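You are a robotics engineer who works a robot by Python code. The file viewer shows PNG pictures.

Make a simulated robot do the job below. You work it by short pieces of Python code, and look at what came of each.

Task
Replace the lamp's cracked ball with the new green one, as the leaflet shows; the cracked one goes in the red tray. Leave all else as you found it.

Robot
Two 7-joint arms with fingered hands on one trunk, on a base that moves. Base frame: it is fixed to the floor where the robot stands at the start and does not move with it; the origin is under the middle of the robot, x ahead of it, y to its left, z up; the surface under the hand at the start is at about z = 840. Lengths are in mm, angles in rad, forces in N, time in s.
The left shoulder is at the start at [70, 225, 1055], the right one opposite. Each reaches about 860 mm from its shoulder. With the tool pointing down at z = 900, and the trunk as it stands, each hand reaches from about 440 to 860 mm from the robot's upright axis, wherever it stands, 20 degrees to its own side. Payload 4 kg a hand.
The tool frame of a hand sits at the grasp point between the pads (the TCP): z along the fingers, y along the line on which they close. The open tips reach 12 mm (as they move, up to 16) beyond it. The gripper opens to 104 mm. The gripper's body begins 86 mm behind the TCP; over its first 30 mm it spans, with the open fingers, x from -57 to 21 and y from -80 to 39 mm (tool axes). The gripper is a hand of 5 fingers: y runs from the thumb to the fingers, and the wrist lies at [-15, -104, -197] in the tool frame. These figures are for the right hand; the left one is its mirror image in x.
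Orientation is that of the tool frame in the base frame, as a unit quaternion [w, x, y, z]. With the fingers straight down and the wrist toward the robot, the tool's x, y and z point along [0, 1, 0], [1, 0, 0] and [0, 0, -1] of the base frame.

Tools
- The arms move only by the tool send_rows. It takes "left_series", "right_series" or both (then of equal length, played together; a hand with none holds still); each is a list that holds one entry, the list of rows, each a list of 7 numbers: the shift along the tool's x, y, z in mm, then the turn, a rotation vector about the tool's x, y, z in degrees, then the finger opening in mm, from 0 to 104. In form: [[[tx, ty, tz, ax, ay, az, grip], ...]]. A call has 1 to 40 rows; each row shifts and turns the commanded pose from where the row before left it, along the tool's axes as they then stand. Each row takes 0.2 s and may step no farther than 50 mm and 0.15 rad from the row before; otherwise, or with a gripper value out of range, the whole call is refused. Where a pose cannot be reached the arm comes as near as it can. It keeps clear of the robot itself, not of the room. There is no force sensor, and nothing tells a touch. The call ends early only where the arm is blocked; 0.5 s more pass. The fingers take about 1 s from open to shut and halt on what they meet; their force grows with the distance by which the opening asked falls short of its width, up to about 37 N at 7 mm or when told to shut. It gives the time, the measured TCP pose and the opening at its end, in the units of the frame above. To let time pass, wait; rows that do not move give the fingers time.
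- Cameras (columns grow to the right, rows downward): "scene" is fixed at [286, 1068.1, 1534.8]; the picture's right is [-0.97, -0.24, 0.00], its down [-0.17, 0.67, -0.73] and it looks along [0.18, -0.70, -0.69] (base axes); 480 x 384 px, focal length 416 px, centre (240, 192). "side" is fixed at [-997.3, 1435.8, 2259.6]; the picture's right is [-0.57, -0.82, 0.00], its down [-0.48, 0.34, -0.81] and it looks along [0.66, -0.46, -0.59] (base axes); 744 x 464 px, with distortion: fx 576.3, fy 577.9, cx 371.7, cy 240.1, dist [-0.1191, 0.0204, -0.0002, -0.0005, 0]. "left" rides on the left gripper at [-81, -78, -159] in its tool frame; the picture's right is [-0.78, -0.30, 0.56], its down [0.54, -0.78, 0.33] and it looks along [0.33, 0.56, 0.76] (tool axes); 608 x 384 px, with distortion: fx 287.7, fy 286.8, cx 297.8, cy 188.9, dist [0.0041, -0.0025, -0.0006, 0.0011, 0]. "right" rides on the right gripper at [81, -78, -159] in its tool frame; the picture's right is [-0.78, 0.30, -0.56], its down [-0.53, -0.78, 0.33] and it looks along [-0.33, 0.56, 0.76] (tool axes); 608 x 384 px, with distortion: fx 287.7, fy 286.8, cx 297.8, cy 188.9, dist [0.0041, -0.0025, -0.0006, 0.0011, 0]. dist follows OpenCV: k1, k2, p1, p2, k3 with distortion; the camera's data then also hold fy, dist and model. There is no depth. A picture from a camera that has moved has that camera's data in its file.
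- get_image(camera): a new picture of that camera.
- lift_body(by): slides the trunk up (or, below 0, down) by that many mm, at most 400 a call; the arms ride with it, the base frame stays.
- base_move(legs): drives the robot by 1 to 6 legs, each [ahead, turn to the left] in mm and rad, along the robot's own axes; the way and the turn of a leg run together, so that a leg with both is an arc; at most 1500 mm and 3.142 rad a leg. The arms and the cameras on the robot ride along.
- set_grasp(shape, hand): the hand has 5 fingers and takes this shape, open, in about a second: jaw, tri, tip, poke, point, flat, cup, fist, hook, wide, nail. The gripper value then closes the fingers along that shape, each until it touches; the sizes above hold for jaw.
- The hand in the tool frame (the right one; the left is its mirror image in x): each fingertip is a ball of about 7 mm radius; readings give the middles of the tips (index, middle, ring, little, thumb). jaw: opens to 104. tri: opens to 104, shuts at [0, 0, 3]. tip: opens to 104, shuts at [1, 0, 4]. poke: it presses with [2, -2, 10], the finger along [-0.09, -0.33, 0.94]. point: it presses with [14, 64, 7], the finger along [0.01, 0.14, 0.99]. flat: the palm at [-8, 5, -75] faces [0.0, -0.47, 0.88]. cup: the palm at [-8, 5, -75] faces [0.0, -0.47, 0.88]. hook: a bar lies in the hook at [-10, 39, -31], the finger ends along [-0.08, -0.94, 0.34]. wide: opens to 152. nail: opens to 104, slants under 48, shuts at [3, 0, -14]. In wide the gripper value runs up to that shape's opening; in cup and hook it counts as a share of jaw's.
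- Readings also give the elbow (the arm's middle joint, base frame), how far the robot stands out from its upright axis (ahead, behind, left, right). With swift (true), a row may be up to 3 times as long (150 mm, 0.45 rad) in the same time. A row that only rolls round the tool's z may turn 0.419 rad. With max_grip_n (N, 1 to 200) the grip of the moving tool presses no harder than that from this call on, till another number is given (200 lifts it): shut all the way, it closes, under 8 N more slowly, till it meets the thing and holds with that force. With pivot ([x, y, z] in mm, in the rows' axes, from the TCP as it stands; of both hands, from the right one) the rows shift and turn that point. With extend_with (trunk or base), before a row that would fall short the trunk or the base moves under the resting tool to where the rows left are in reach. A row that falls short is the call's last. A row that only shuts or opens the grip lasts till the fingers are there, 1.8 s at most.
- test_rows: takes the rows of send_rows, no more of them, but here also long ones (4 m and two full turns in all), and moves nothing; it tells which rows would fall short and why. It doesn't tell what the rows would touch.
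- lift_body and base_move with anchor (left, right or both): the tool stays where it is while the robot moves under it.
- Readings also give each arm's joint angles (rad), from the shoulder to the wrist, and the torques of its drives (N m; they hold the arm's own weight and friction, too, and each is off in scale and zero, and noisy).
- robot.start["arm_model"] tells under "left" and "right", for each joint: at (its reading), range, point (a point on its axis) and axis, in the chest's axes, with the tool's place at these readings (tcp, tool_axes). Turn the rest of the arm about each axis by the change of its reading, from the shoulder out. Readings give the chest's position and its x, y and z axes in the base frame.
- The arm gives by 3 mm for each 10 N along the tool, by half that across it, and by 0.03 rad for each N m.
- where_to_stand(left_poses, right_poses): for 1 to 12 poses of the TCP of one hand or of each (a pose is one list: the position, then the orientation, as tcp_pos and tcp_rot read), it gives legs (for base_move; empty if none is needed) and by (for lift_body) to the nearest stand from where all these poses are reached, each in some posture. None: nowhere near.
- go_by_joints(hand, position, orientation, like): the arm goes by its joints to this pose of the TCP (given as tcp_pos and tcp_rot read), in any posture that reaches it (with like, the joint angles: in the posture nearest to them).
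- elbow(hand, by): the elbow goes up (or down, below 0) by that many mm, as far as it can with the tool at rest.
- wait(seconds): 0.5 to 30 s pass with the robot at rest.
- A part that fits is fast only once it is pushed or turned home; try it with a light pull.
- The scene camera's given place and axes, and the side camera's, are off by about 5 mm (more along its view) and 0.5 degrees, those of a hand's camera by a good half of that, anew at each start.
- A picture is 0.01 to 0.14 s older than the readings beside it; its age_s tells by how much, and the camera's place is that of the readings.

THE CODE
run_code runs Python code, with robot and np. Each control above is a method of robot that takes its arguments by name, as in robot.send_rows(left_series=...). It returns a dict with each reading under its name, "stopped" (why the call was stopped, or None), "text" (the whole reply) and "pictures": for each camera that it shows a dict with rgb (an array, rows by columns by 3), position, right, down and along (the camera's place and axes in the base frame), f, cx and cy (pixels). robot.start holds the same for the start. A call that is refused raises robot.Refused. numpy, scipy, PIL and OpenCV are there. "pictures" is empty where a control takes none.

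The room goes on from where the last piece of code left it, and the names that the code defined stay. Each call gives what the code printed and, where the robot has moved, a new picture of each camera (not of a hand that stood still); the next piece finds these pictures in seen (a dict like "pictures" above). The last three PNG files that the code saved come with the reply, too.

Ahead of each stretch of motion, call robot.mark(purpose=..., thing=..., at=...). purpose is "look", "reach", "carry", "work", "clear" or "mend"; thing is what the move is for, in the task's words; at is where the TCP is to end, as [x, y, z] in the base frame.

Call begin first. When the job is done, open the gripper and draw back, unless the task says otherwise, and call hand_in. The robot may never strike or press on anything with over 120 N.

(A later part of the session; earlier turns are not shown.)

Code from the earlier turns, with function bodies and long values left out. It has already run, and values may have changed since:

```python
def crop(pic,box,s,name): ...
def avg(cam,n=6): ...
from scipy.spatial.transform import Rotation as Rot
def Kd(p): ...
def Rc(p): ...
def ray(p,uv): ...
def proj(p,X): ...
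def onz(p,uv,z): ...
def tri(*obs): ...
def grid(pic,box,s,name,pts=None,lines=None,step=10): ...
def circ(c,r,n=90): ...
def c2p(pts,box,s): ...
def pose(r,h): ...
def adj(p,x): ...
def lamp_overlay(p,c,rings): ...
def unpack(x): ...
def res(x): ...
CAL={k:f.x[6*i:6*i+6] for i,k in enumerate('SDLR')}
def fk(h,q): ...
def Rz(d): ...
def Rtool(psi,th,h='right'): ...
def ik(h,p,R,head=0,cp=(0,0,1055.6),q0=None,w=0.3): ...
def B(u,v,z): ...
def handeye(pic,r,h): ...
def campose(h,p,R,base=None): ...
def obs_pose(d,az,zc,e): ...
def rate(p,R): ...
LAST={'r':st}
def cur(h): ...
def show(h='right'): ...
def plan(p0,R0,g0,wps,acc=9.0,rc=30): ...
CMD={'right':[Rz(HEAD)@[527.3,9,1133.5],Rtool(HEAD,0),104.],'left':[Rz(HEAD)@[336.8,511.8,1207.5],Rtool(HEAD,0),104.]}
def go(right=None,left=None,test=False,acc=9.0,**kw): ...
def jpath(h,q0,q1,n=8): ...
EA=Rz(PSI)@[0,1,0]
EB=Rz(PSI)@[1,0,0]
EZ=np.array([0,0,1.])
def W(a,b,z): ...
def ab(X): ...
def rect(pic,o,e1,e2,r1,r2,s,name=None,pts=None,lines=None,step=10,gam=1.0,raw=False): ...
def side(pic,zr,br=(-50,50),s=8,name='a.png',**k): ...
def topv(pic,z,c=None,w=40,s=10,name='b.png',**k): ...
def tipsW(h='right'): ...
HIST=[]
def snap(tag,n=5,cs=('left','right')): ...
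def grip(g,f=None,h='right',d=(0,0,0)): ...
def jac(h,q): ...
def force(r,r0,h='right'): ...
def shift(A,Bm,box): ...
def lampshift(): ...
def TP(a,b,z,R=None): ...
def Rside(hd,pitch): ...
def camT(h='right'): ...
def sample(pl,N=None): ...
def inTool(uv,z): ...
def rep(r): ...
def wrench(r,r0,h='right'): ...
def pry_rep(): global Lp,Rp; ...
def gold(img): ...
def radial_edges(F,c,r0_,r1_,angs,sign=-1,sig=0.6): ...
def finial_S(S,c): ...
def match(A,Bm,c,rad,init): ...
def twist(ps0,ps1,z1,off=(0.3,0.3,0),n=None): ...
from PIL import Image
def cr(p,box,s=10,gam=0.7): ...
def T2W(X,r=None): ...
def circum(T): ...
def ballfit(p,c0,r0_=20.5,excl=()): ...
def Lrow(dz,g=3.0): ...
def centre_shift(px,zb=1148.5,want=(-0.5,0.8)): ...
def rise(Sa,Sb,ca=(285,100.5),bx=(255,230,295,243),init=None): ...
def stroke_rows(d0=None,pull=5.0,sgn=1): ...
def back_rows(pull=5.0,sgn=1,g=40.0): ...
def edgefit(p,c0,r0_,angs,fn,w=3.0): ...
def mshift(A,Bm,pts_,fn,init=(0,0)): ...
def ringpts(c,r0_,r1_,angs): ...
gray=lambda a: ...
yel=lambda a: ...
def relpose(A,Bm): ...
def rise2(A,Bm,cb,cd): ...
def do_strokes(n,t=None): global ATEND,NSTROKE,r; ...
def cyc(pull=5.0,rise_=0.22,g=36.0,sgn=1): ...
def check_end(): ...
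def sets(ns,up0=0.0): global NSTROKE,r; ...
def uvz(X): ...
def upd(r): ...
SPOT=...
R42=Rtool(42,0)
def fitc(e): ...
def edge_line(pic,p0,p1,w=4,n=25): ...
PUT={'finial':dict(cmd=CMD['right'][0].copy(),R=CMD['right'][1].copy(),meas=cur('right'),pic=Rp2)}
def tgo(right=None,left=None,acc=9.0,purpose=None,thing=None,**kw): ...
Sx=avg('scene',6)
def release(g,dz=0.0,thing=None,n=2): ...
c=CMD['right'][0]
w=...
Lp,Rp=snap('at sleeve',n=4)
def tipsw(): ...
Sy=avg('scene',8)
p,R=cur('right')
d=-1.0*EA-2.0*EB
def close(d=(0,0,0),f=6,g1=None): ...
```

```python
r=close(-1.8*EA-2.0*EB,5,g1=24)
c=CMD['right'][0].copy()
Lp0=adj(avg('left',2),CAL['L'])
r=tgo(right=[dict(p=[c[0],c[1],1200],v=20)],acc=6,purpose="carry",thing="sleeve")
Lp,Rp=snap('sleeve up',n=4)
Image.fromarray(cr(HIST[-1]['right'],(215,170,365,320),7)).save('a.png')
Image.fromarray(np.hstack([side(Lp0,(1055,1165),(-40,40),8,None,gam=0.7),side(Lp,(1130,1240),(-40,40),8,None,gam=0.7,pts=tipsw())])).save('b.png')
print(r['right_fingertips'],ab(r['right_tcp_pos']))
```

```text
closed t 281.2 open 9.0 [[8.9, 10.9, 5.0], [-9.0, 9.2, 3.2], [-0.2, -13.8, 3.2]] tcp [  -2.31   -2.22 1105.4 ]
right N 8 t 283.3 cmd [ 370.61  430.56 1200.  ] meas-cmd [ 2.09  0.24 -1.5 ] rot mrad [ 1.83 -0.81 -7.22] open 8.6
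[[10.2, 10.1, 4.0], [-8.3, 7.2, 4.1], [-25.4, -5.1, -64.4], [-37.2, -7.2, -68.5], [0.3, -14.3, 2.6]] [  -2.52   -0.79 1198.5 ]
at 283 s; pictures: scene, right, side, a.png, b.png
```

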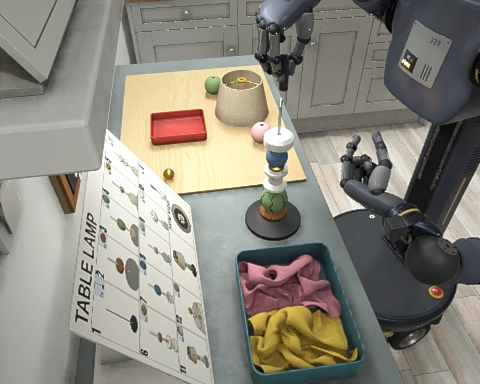

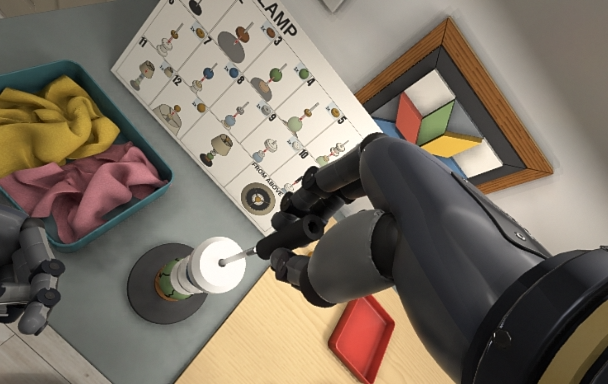

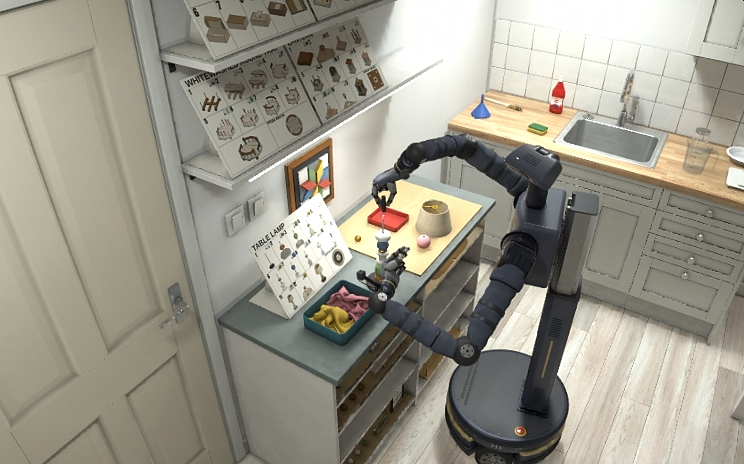

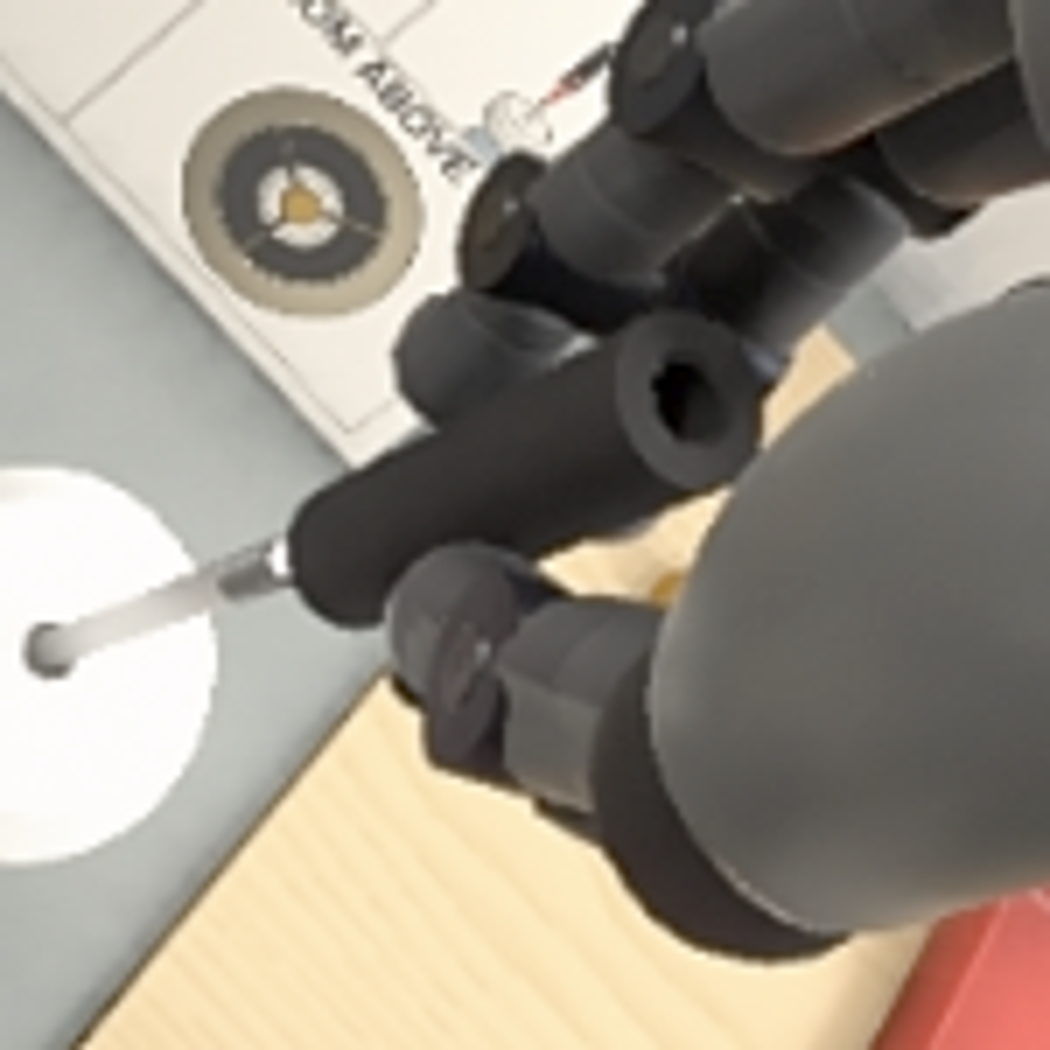

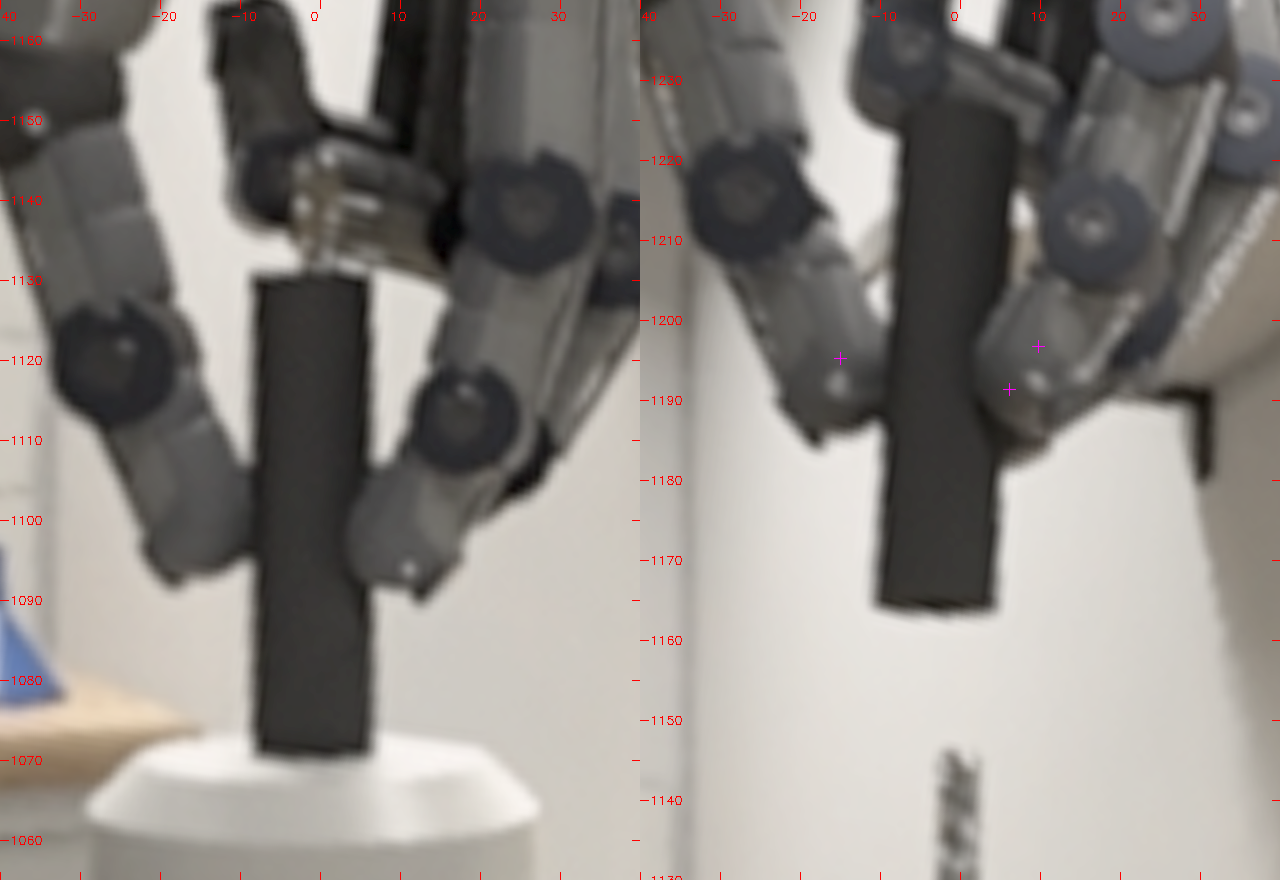

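```python
def rot(ax,deg): return Rot.from_rotvec(np.radians(deg)*np.array(ax,float)).as_matrix()
Rsl=rot(EB,1.0)@rot(EA,-3.2)@R42
ps=SPOT['sleeve']; c=CMD['right'][0]
w=[dict(p=c+0.55*(ps-c)*[1,1,0]+[0,0,-20],R=Rsl,rc=70),dict(p=ps+[0,0,1010],rc=60),dict(p=ps+[0,0,892],v=34,rc=0),dict(p=ps+[0,0,879.5],v=6)]
r=tgo(right=w,acc=8,purpose="carry",thing="sleeve"); print(r['right_fingertips'])
Rp=adj(avg('right',4),CAL['R']); Sx=avg('scene',6)
Image.fromarray(cr(Rp,(215,170,365,320),7,0.8)).save('a.png')
Image.fromarray(cr(Sx,(135,115,205,185),12,1.0)).save('b.png')
```

```text
right N 20 t 287.6 cmd [671.53 306.33 879.5 ] meas-cmd [-0.93 -0.23  0.9 ] rot mrad [ 9.49 -3.14 -7.49] open 8.1
[[8.7, 11.0, 4.5], [-8.0, 8.5, 4.7], [-25.4, -5.1, -64.4], [-36.5, -6.1, -69.3], [0.6, -12.6, 3.5]]
at 288 s; pictures: scene, right, side, a.png, b.png
```

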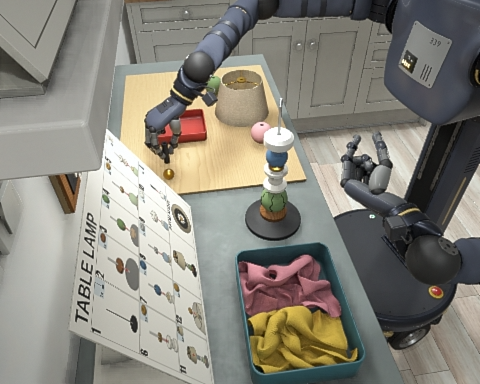

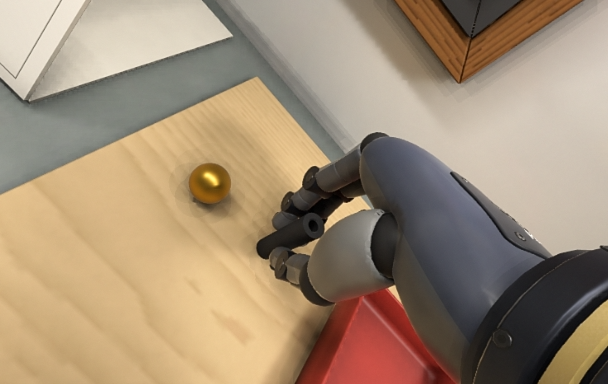

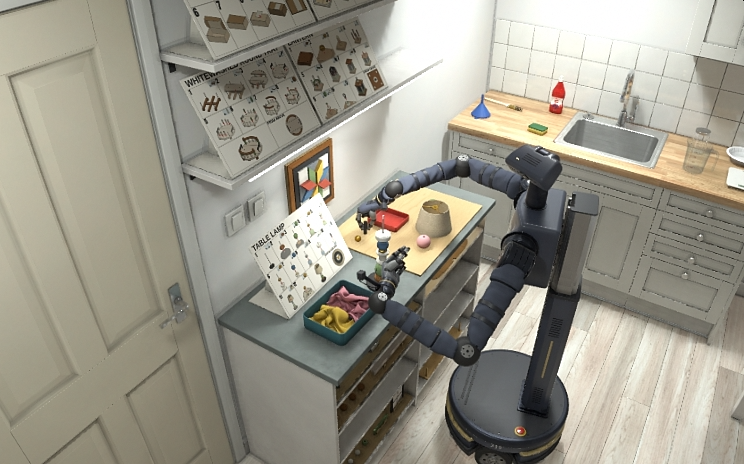

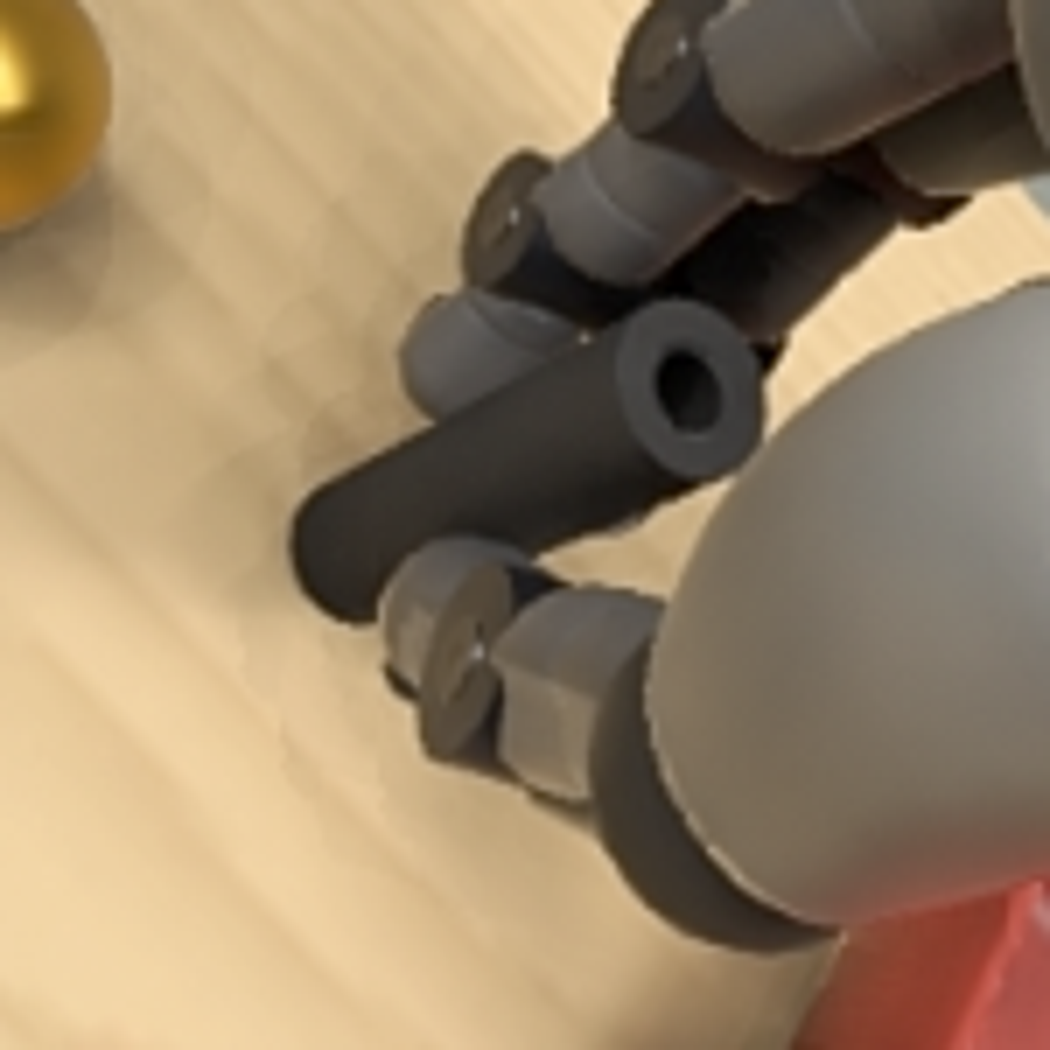

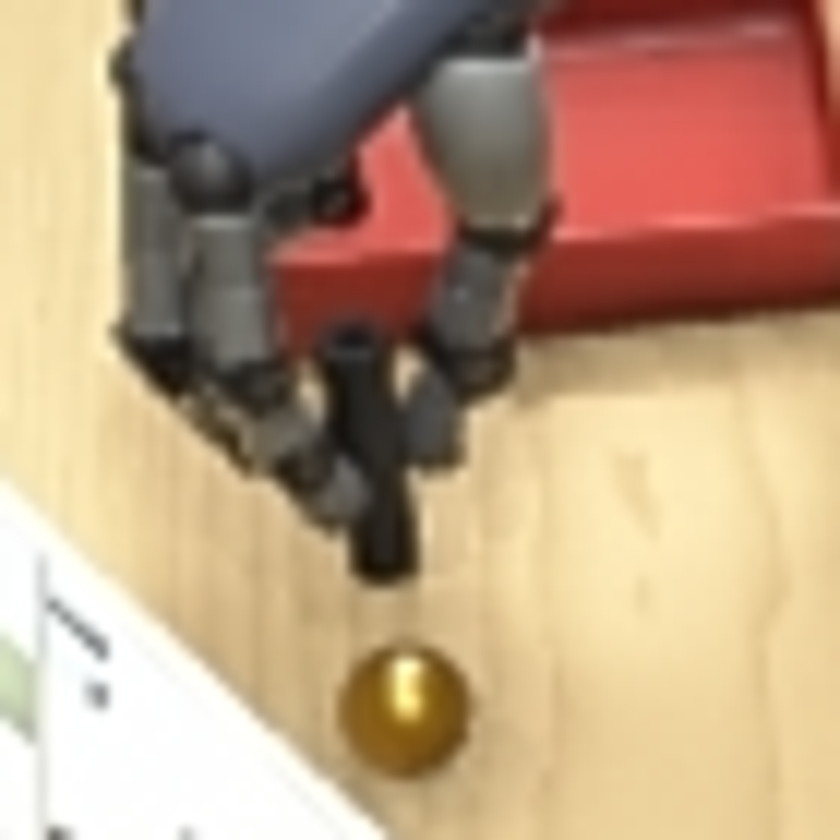

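```python
r=release(36,-0.5,'sleeve')
PUT['sleeve']=dict(cmd=CMD['right'][0].copy(),R=CMD['right'][1].copy(),meas=cur('right'),pic=adj(avg('right',2),CAL['R']))
RG=rot(EA,-1.0)@Rtool(42,30)
c=CMD['right'][0]
w=[dict(p=c+[0,0,95],v=26,rc=45),dict(p=TP(-75,0,1075),R=RG,g=80,rc=40)]
r=tgo(right=w,purpose="reach",thing="white disc")
r=upd(robot.set_grasp(shape='tip',hand='right')); CMD['right'][2]=104.0; print(r['right_opening'],r['right_fingertips'],pose(r,'right')[0]-CMD['right'][0])
r=tgo(right=[dict(p=TP(-2,0,1065),g=76,v=26)],purpose="reach",thing="white disc")
Lp,Rp=snap('at disc',n=4); Sx=avg('scene',4)
def tipsw(ix=(0,4)): 
    p,R=cur('right'); return [p+R@np.array(t_) for t_ in np.array(LAST['r']['right_fingertips'])[list(ix)]]
def view(z,half=60,zr=(-35,35),s=8,name='a.png'):
    a1=side(Lp,(z+zr[0],z+zr[1]),(-half,half),s,None,gam=0.75,pts=tipsw())
    a2=rect(Rp,W(0,0,z),EB,-EA,(-half,half),(-40,40),s,None,gam=0.75,pts=tipsw())
    Image.fromarray(np.vstack([a1,a2])).save(name); print('tips abz',[ab(t_) for t_ in tipsw()])
view(1060.5)
Image.fromarray(cr(Sx,(135,115,205,185),8,1.0)).save('b.png')
```

```text
right N 15 t 292.7 cmd [ 422.85  376.2  1077.86] meas-cmd [-0.25  2.3   0.04] rot mrad [ -3.1    0.67 -12.99] open 78.4
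101.9 [[0.1, 58.0, 3.1], [-9.5, -3.5, -44.1], [-25.3, -7.1, -54.9], [-36.6, -8.2, -61.6], [-0.3, -59.3, 1.6]] [-0.05  2.3  -0.16]
right N 6 t 295.3 cmd [ 374.01  430.45 1067.86] meas-cmd [ 0.49  2.25 -1.56] rot mrad [-3.69  0.31 -6.45] open 84.3
tips abz [array([   0.48,   49.59, 1063.02]), array([  -0.75,  -40.9 , 1061.22])]
at 295 s; pictures: scene, right, side, a.png, b.png
```

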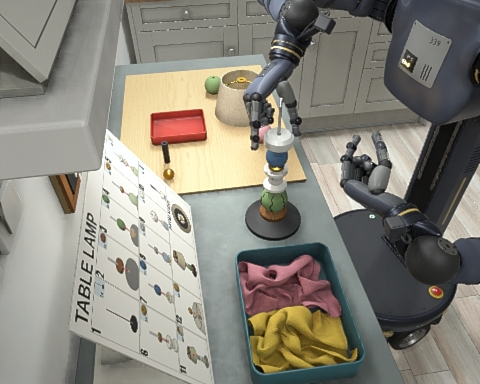

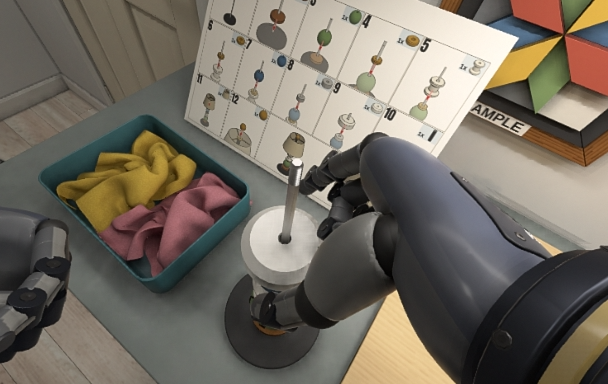

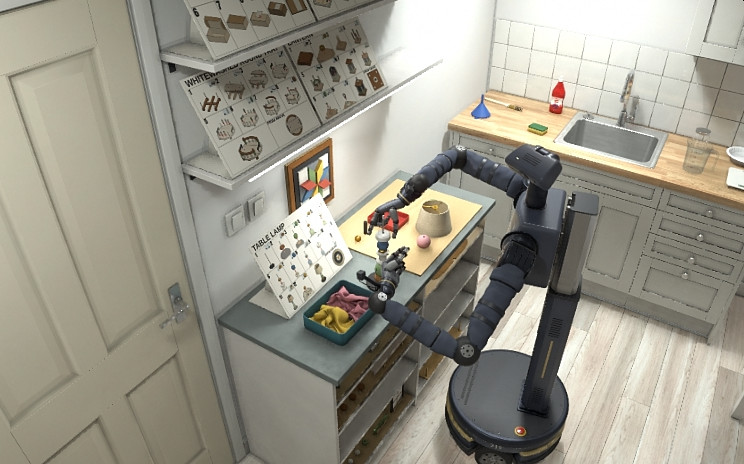

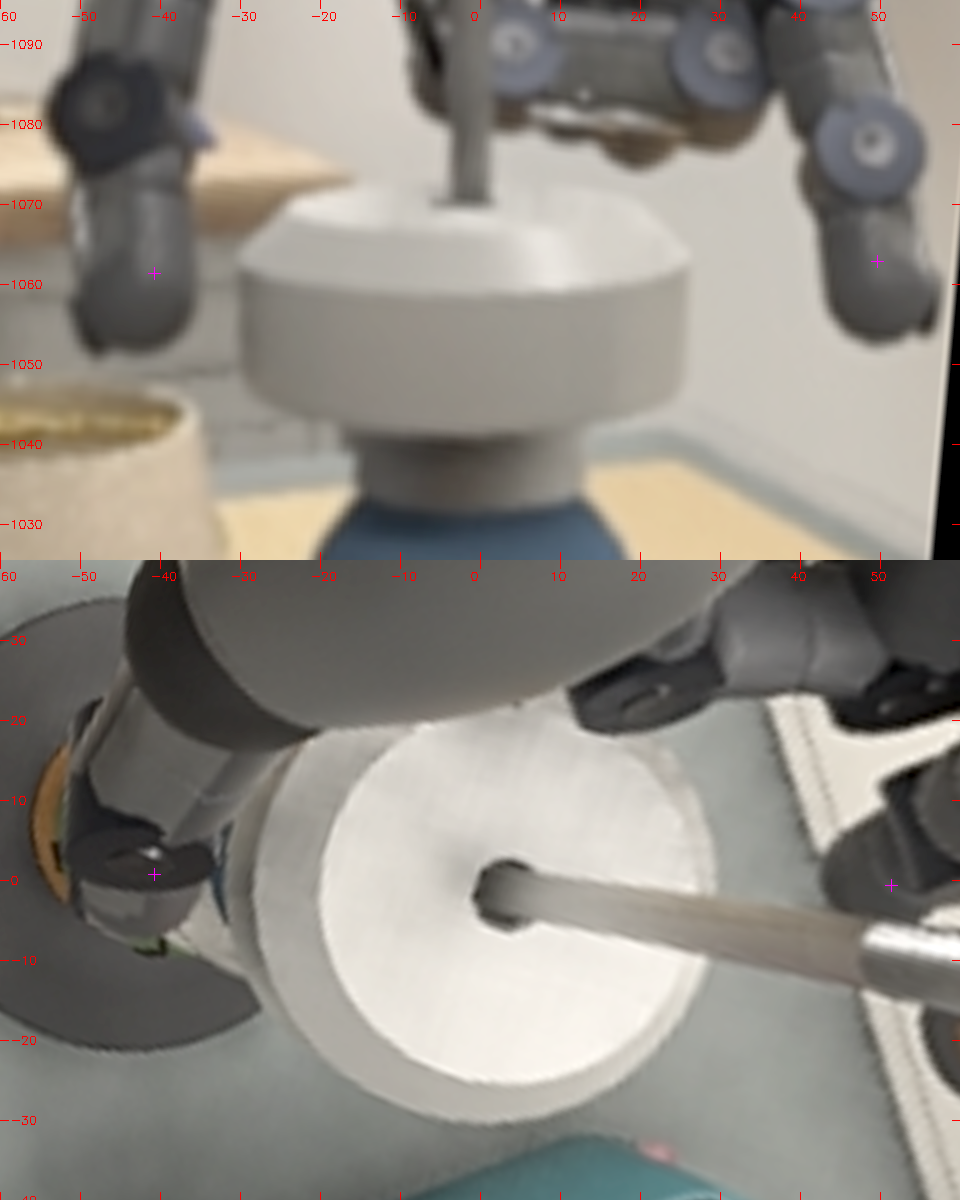

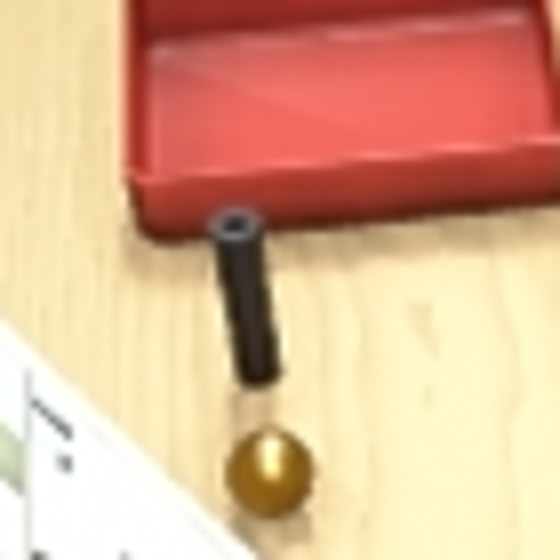

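```python
def close(d=(0,0,0),f=6,g1=None,Rn=None):
    d=np.array(d,float); R0_=CMD['right'][1]; t=R0_.T@d; rows=[]
    rv=np.zeros(3) if Rn is None else np.degrees(Rot.from_matrix(R0_.T@Rn).as_rotvec())
    if np.linalg.norm(d)>0.3 or Rn is not None:
        rows.append([*map(float,t),*map(float,rv),float(CMD['right'][2] if g1 is None else g1)]); CMD['right'][0]=CMD['right'][0]+d
        if Rn is not None: CMD['right'][1]=Rn
    rows.append([0,0,0,0,0,0,0.0]); r=upd(robot.send_rows(right_series=[rows],max_grip_n=f)); CMD['right'][2]=0.0
    print('closed t',r['time'],'open',r['right_opening'],np.array(r['right_fingertips'])[[0,4]].tolist(),'tcp',ab(r['right_tcp_pos'])); return r
RG=rot(EA,-0.3)@Rtool(42,30)
d=2.2*EA-2.4*EB
robot.mark(purpose="reach",thing="white disc",at=(CMD['right'][0]+d).tolist())
r=close(d,8,g1=68,Rn=RG)
Lp,Rp=snap('disc held',n=2); view(1060,name='a.png'); GR={'disc':dict(cmd=CMD['right'][0].copy(),meas=cur('right'),Rp=Rp,Lp=Lp)}
c=CMD['right'][0].copy()
r=tgo(right=[dict(p=[c[0],c[1],1181],v=22)],acc=7,purpose="carry",thing="white disc")
Lp,Rp=snap('disc up',n=2); view(1172,zr=(-40,30),name='b.png'); print(r['right_fingertips'],r['right_opening'])
```

```text
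closed t 297.1 open 51.4 [[0.1, 30.9, 4.0], [0.0, -35.4, 2.8]] tcp [  -1.11   -0.86 1064.9 ]
tips abz [array([   0.71,   30.08, 1061.71]), array([   0.62,  -36.23, 1062.24])]
right N 9 t 299.3 cmd [ 370.75  430.48 1181.  ] meas-cmd [ 0.35  0.32 -2.4 ] rot mrad [ 2.55 -1.03 -9.16] open 49.9
tips abz [array([   0.36,   28.97, 1175.43]), array([   0.28,  -37.34, 1175.9 ])]
[[0.1, 30.9, 4.0], [-8.8, -2.7, -58.9], [-24.9, -4.2, -65.5], [-36.5, -5.9, -71.5], [0.0, -35.4, 2.8]] 49.9
at 299 s; pictures: scene, right, side, a.png, b.png
```

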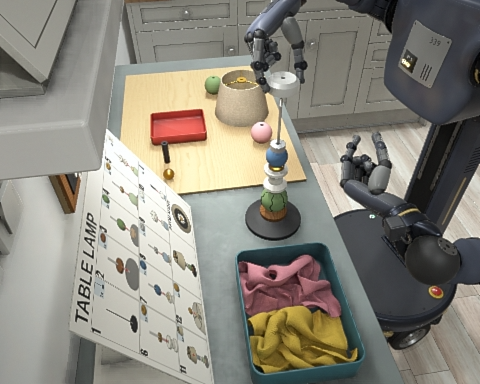

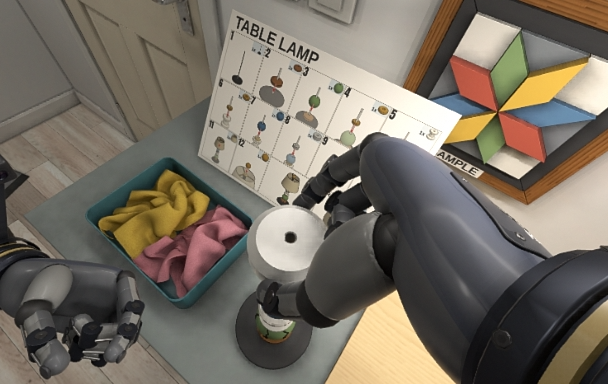

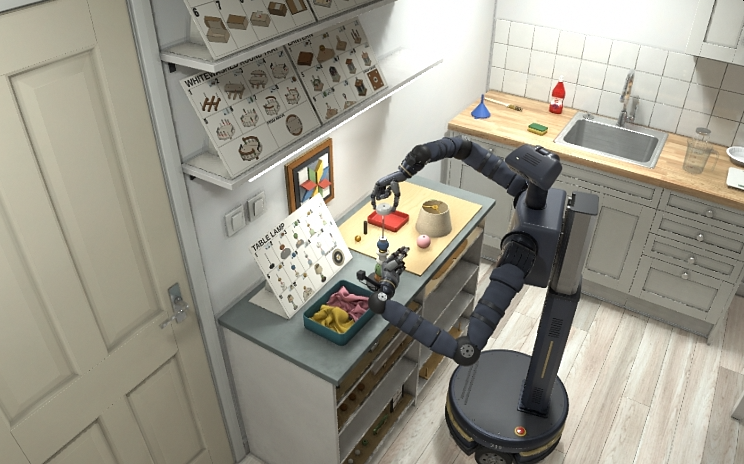

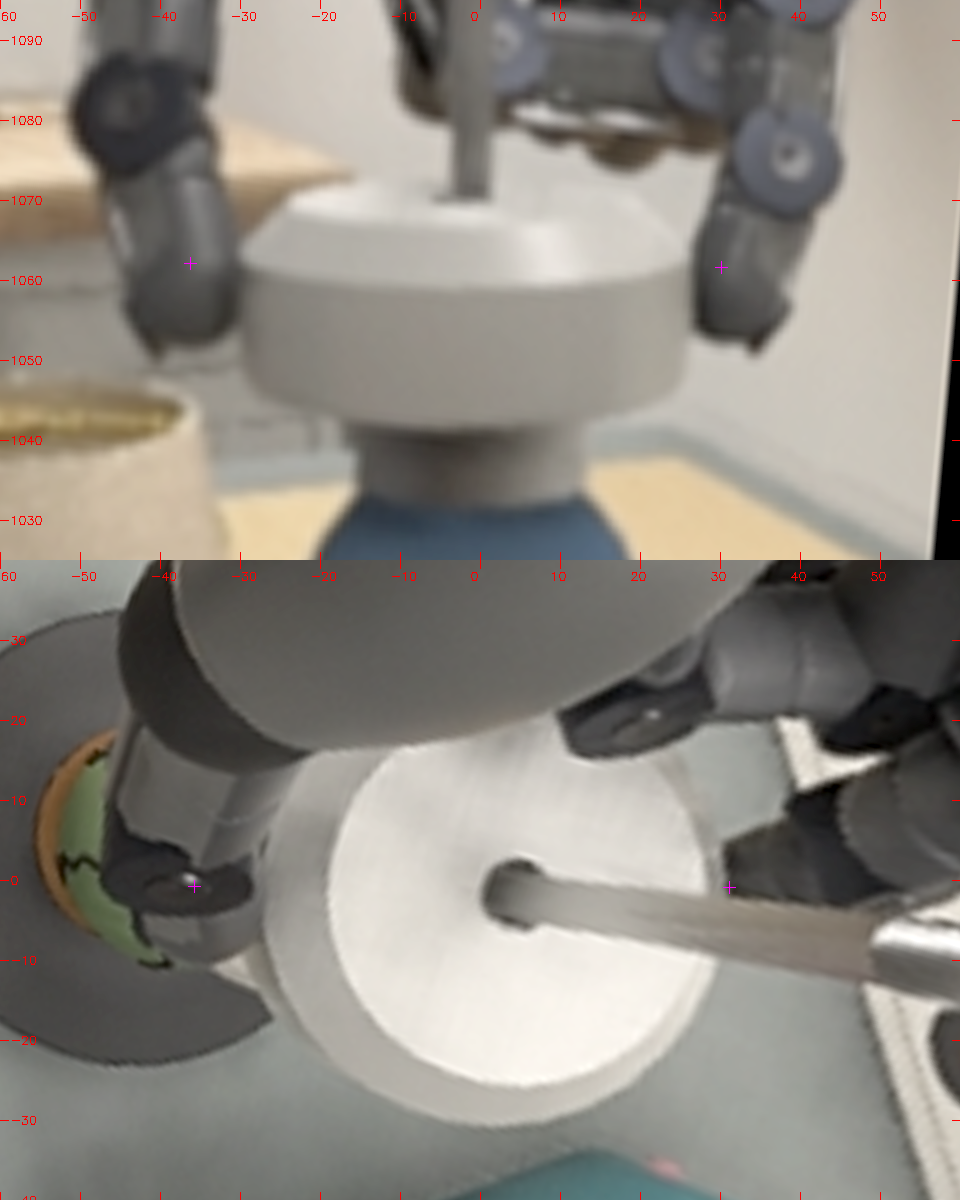

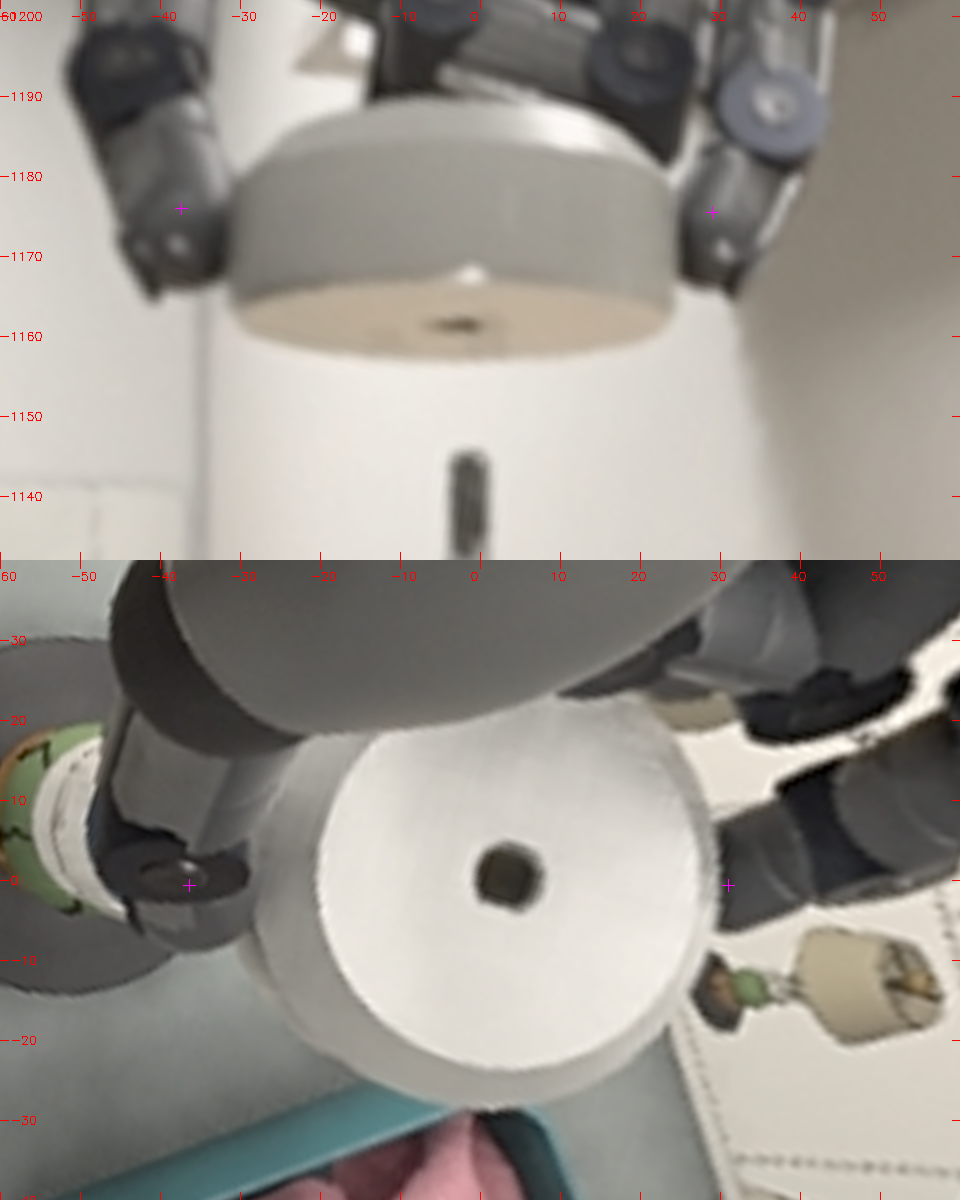

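```python
GR['disc']['up']=dict(cmd=CMD['right'][0].copy(),meas=cur('right'),Rp=Rp,Lp=Lp)
def carry_down(name,zc,thing,lift=None,vl=24,acc=8):
    c=CMD['right'][0].copy(); ps=SPOT[name]-1.65*EA; w=[]
    if lift is not None: w.append(dict(p=[c[0],c[1],lift+14],v=vl,rc=14)); c[2]=lift+14
    dxy=(ps-c)*[1,1,0]; L_=np.linalg.norm(dxy)
    w+=[dict(p=c+dxy*min(0.55,90/L_)+[0,0,-4],rc=45),dict(p=ps+[0,0,zc+130],rc=60),dict(p=ps+[0,0,zc+11],v=36,rc=0),dict(p=ps+[0,0,zc],v=6)]
    r=tgo(right=w,acc=acc,purpose="carry",thing=thing); print(np.array(r['right_fingertips'])[[0,4]].tolist()); return r
def look_board(name):
    global Rp
    Rp=adj(avg('right',3),CAL['R']); Sx=avg('scene',4); u=np.ravel(proj(adj(Sx,CAL['S']),SPOT[name]+[0,0,865])).astype(int)
    Image.fromarray(np.hstack([cr(Rp,(205,160,375,330),4,0.9),cr(Sx,(u[0]-42,u[1]-52,u[0]+43,u[1]+33),8,1.0)])).save('a.png')
r=carry_down('disc',863.0,'white disc'); look_board('disc')
```

```text
right N 17 t 303.2 cmd [546.47 347.64 863.  ] meas-cmd [ 0.13  0.56 -1.4 ] rot mrad [ 2.55 -1.03 -9.16] open 49.6
[[1.4, 30.5, 3.3], [1.0, -35.0, 3.0]]
at 303 s; pictures: scene, right, side, a.png
```

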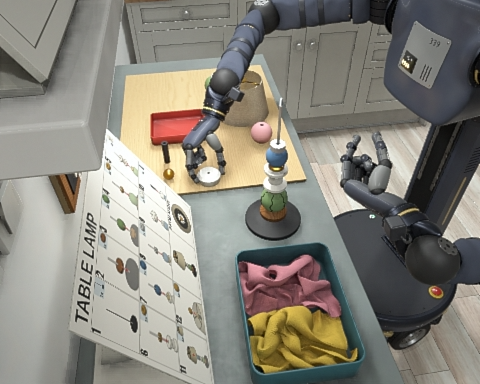

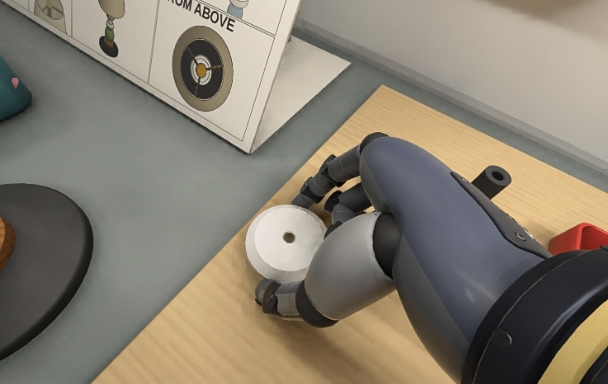

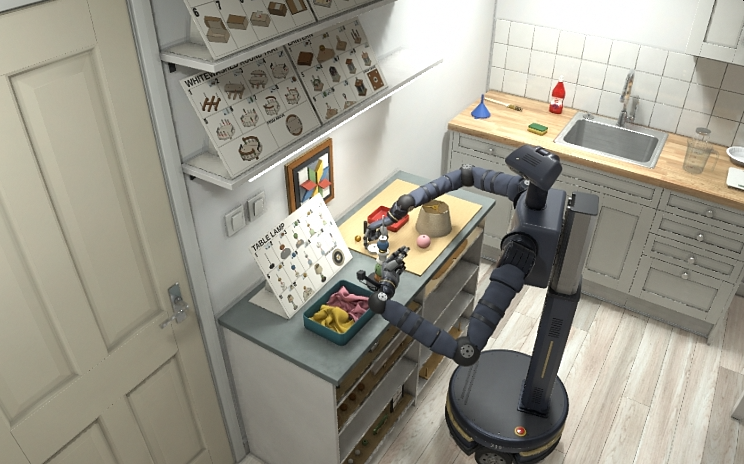

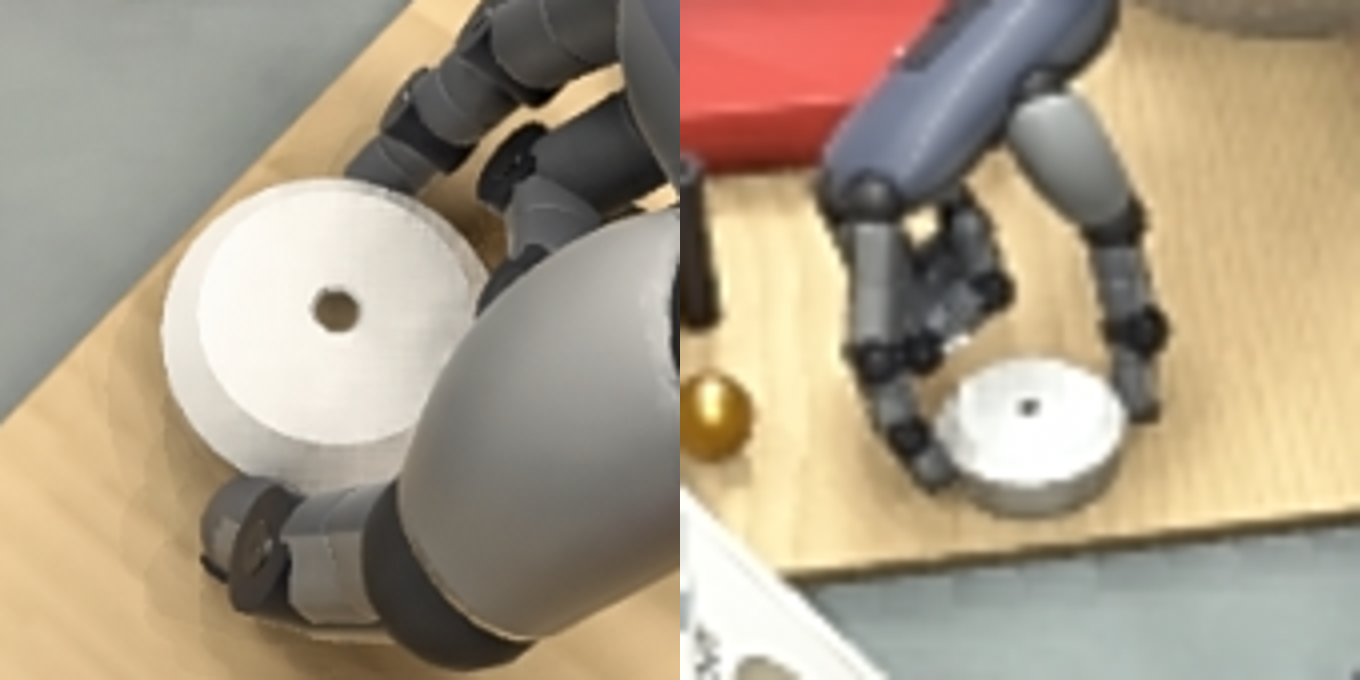

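```python
def put(name,g,thing,dz=-1.0):
    robot.mark(purpose="clear",thing=thing,at=[float(x) for x in CMD['right'][0]+[0,0,dz]])
    t=CMD['right'][1].T@np.array([0,0,dz]); t2=CMD['right'][1].T@np.array([0,0,0.05])
    r=upd(robot.send_rows(right_series=[[[*map(float,t),0,0,0,0.0],[*map(float,t2),0,0,0,float(g)],[*map(float,t2),0,0,0,float(g)]]]))
    CMD['right'][0]=CMD['right'][0]+[0,0,dz+0.1]; CMD['right'][2]=float(g)
    PUT[name]=dict(cmd=CMD['right'][0].copy(),R=CMD['right'][1].copy(),meas=cur('right'),pic=adj(avg('right',2),CAL['R']))
    print('released',r['right_opening'],'meas-cmd',cur('right')[0]-CMD['right'][0]); return r
def reach_rod(zt,g,thing,up=45,a0=0.3,b0=-2.2,gmid=None):
    c=CMD['right'][0]; gm=g if gmid is None else gmid
    w=[dict(p=c+[0,0,up+25],v=26,rc=25),dict(p=TP(-85,b0,zt+4.6),R=RG,g=gm,rc=45),dict(p=TP(a0,b0,zt+4.6),g=g,v=24)]
    return tgo(right=w,purpose="reach",thing=thing)
put('disc',72,'white disc')
r=reach_rod(1044.0,48,'grey collar',gmid=50)
Lp,Rp=snap('at collar',n=3); view(1043,half=50,zr=(-30,25),s=10)
Image.fromarray(cr(PUT['disc']['pic'],(205,160,375,330),4,0.9)).save('b.png')
```

```text
released 71.0 meas-cmd [-0.67 -0.24 -1.2 ]
right N 14 t 308.7 cmd [ 370.86  430.71 1051.46] meas-cmd [ 0.74 -0.71 -2.06] rot mrad [ 0.78 -0.24 -8.69] open 48.1
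tips abz [array([  -0.73,   28.79, 1046.07]), array([  -0.71,  -34.21, 1046.2 ])]
at 309 s; pictures: scene, right, side, a.png, b.png
```

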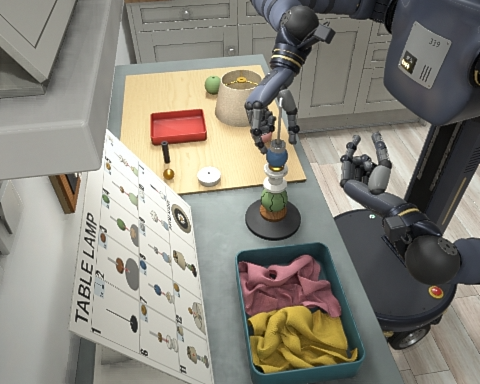

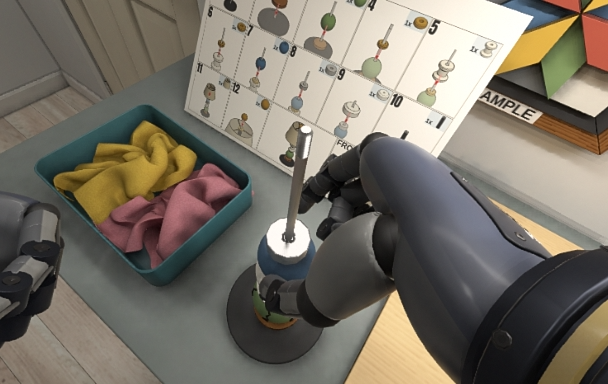

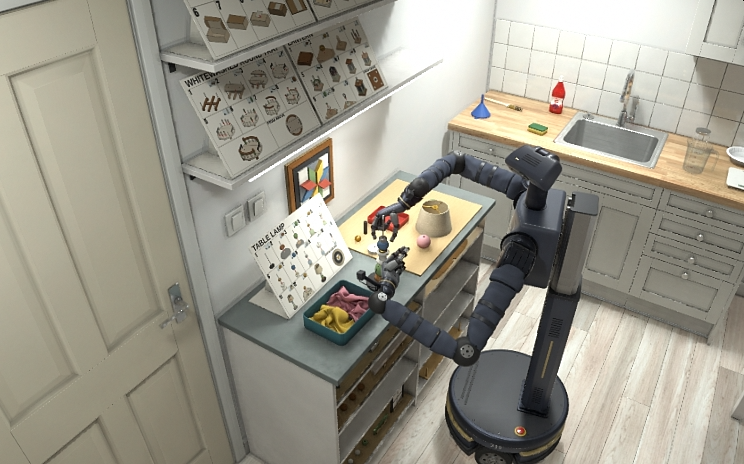

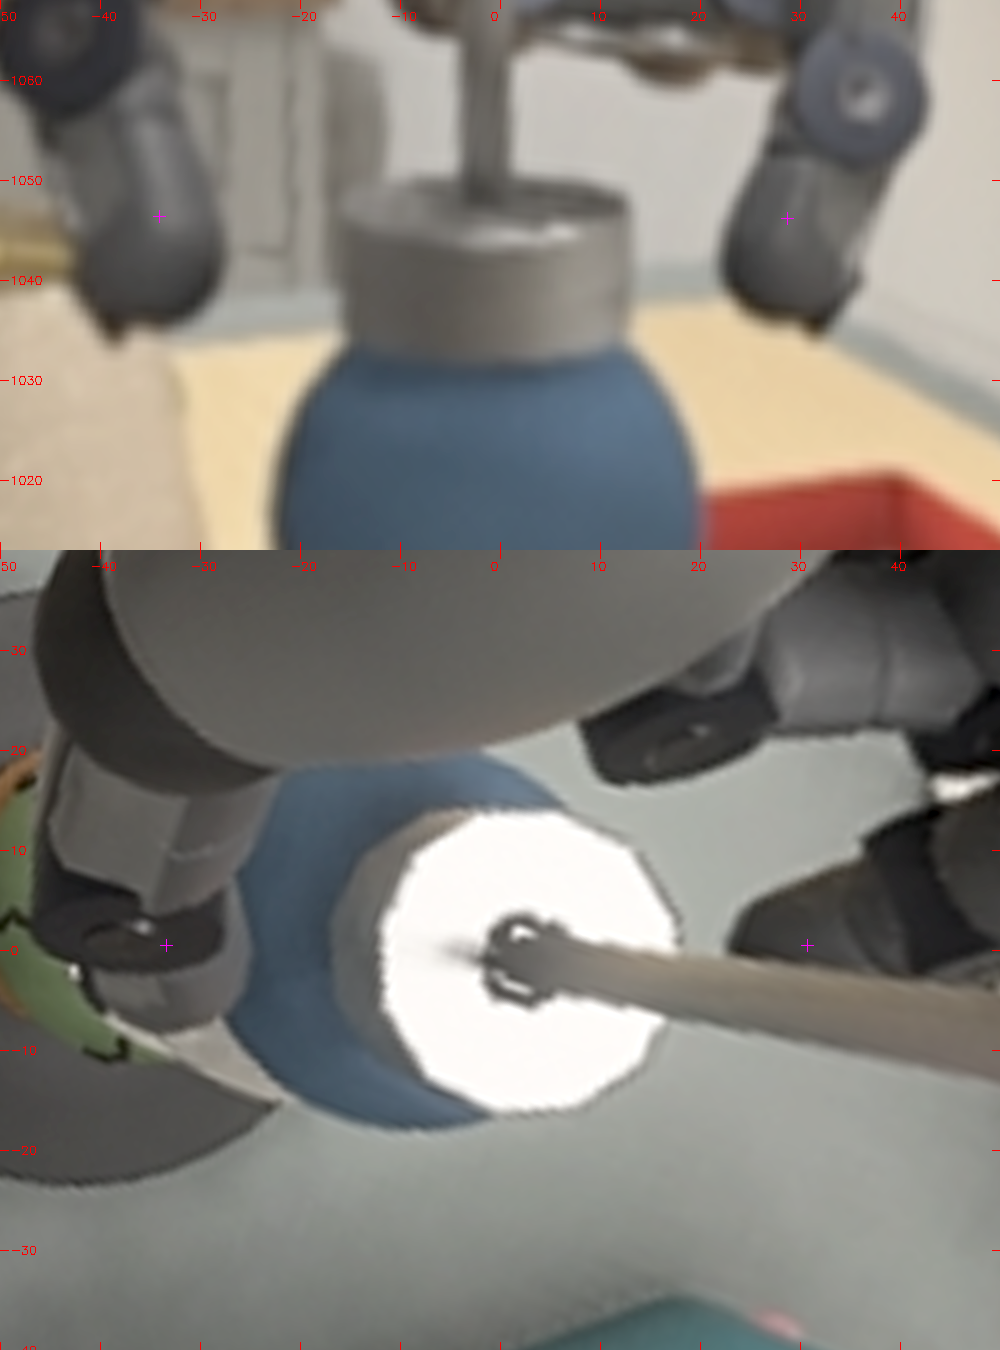

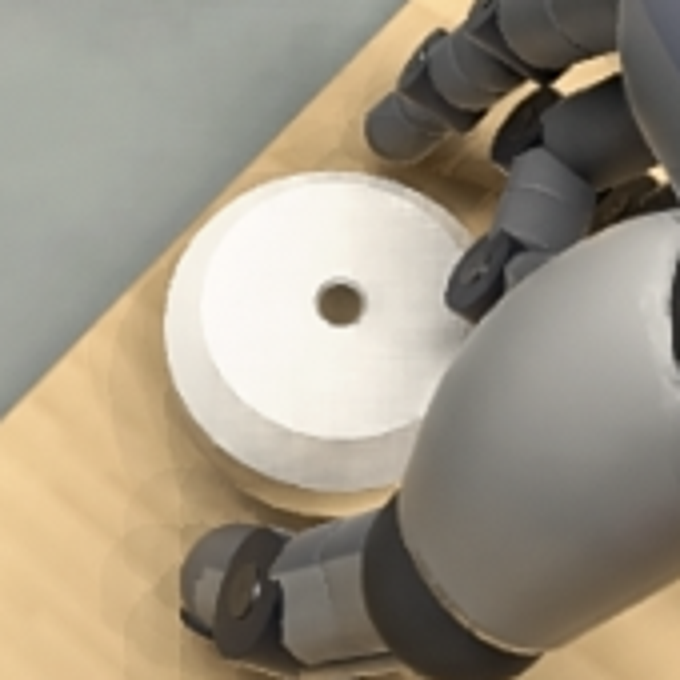

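```python
d=0.8*EA+1.2*EB+0.9*EZ
robot.mark(purpose="reach",thing="grey collar",at=(CMD['right'][0]+d).tolist())
r=close(d,8,g1=40); r0=r
Lp,Rp=snap('collar held',n=2); view(1043,half=50,zr=(-30,25),s=10); GR['collar']=dict(cmd=CMD['right'][0].copy(),meas=cur('right'),Rp=Rp,Lp=Lp)
c=CMD['right'][0].copy()
r=tgo(right=[dict(p=c+[0,0,7],v=5)],acc=5,purpose="carry",thing="grey collar"); print(force(r,r0))
Lp,Rp=snap('collar pull',n=2); view(1043,half=50,zr=(-30,25),s=10,name='b.png')
```

```text
closed t 310.9 open 23.4 [[-0.1, 18.1, 3.4], [0.2, -20.0, 3.5]] tcp [  -2.53    0.42 1049.8 ]
tips abz [array([  -1.07,   18.55, 1046.91]), array([  -0.43,  -19.55, 1046.75])]
right N 3 t 311.8 cmd [ 371.21  432.11 1059.36] meas-cmd [ 0.99  1.49 -4.46] rot mrad [  0.31  -0.03 -10.45] open 21.9
[1.16 0.48 8.21]
tips abz [array([   1.32,   18.85, 1052.  ]), array([  -0.68,  -18.77, 1051.34])]
at 312 s; pictures: scene, right, side, a.png, b.png
```

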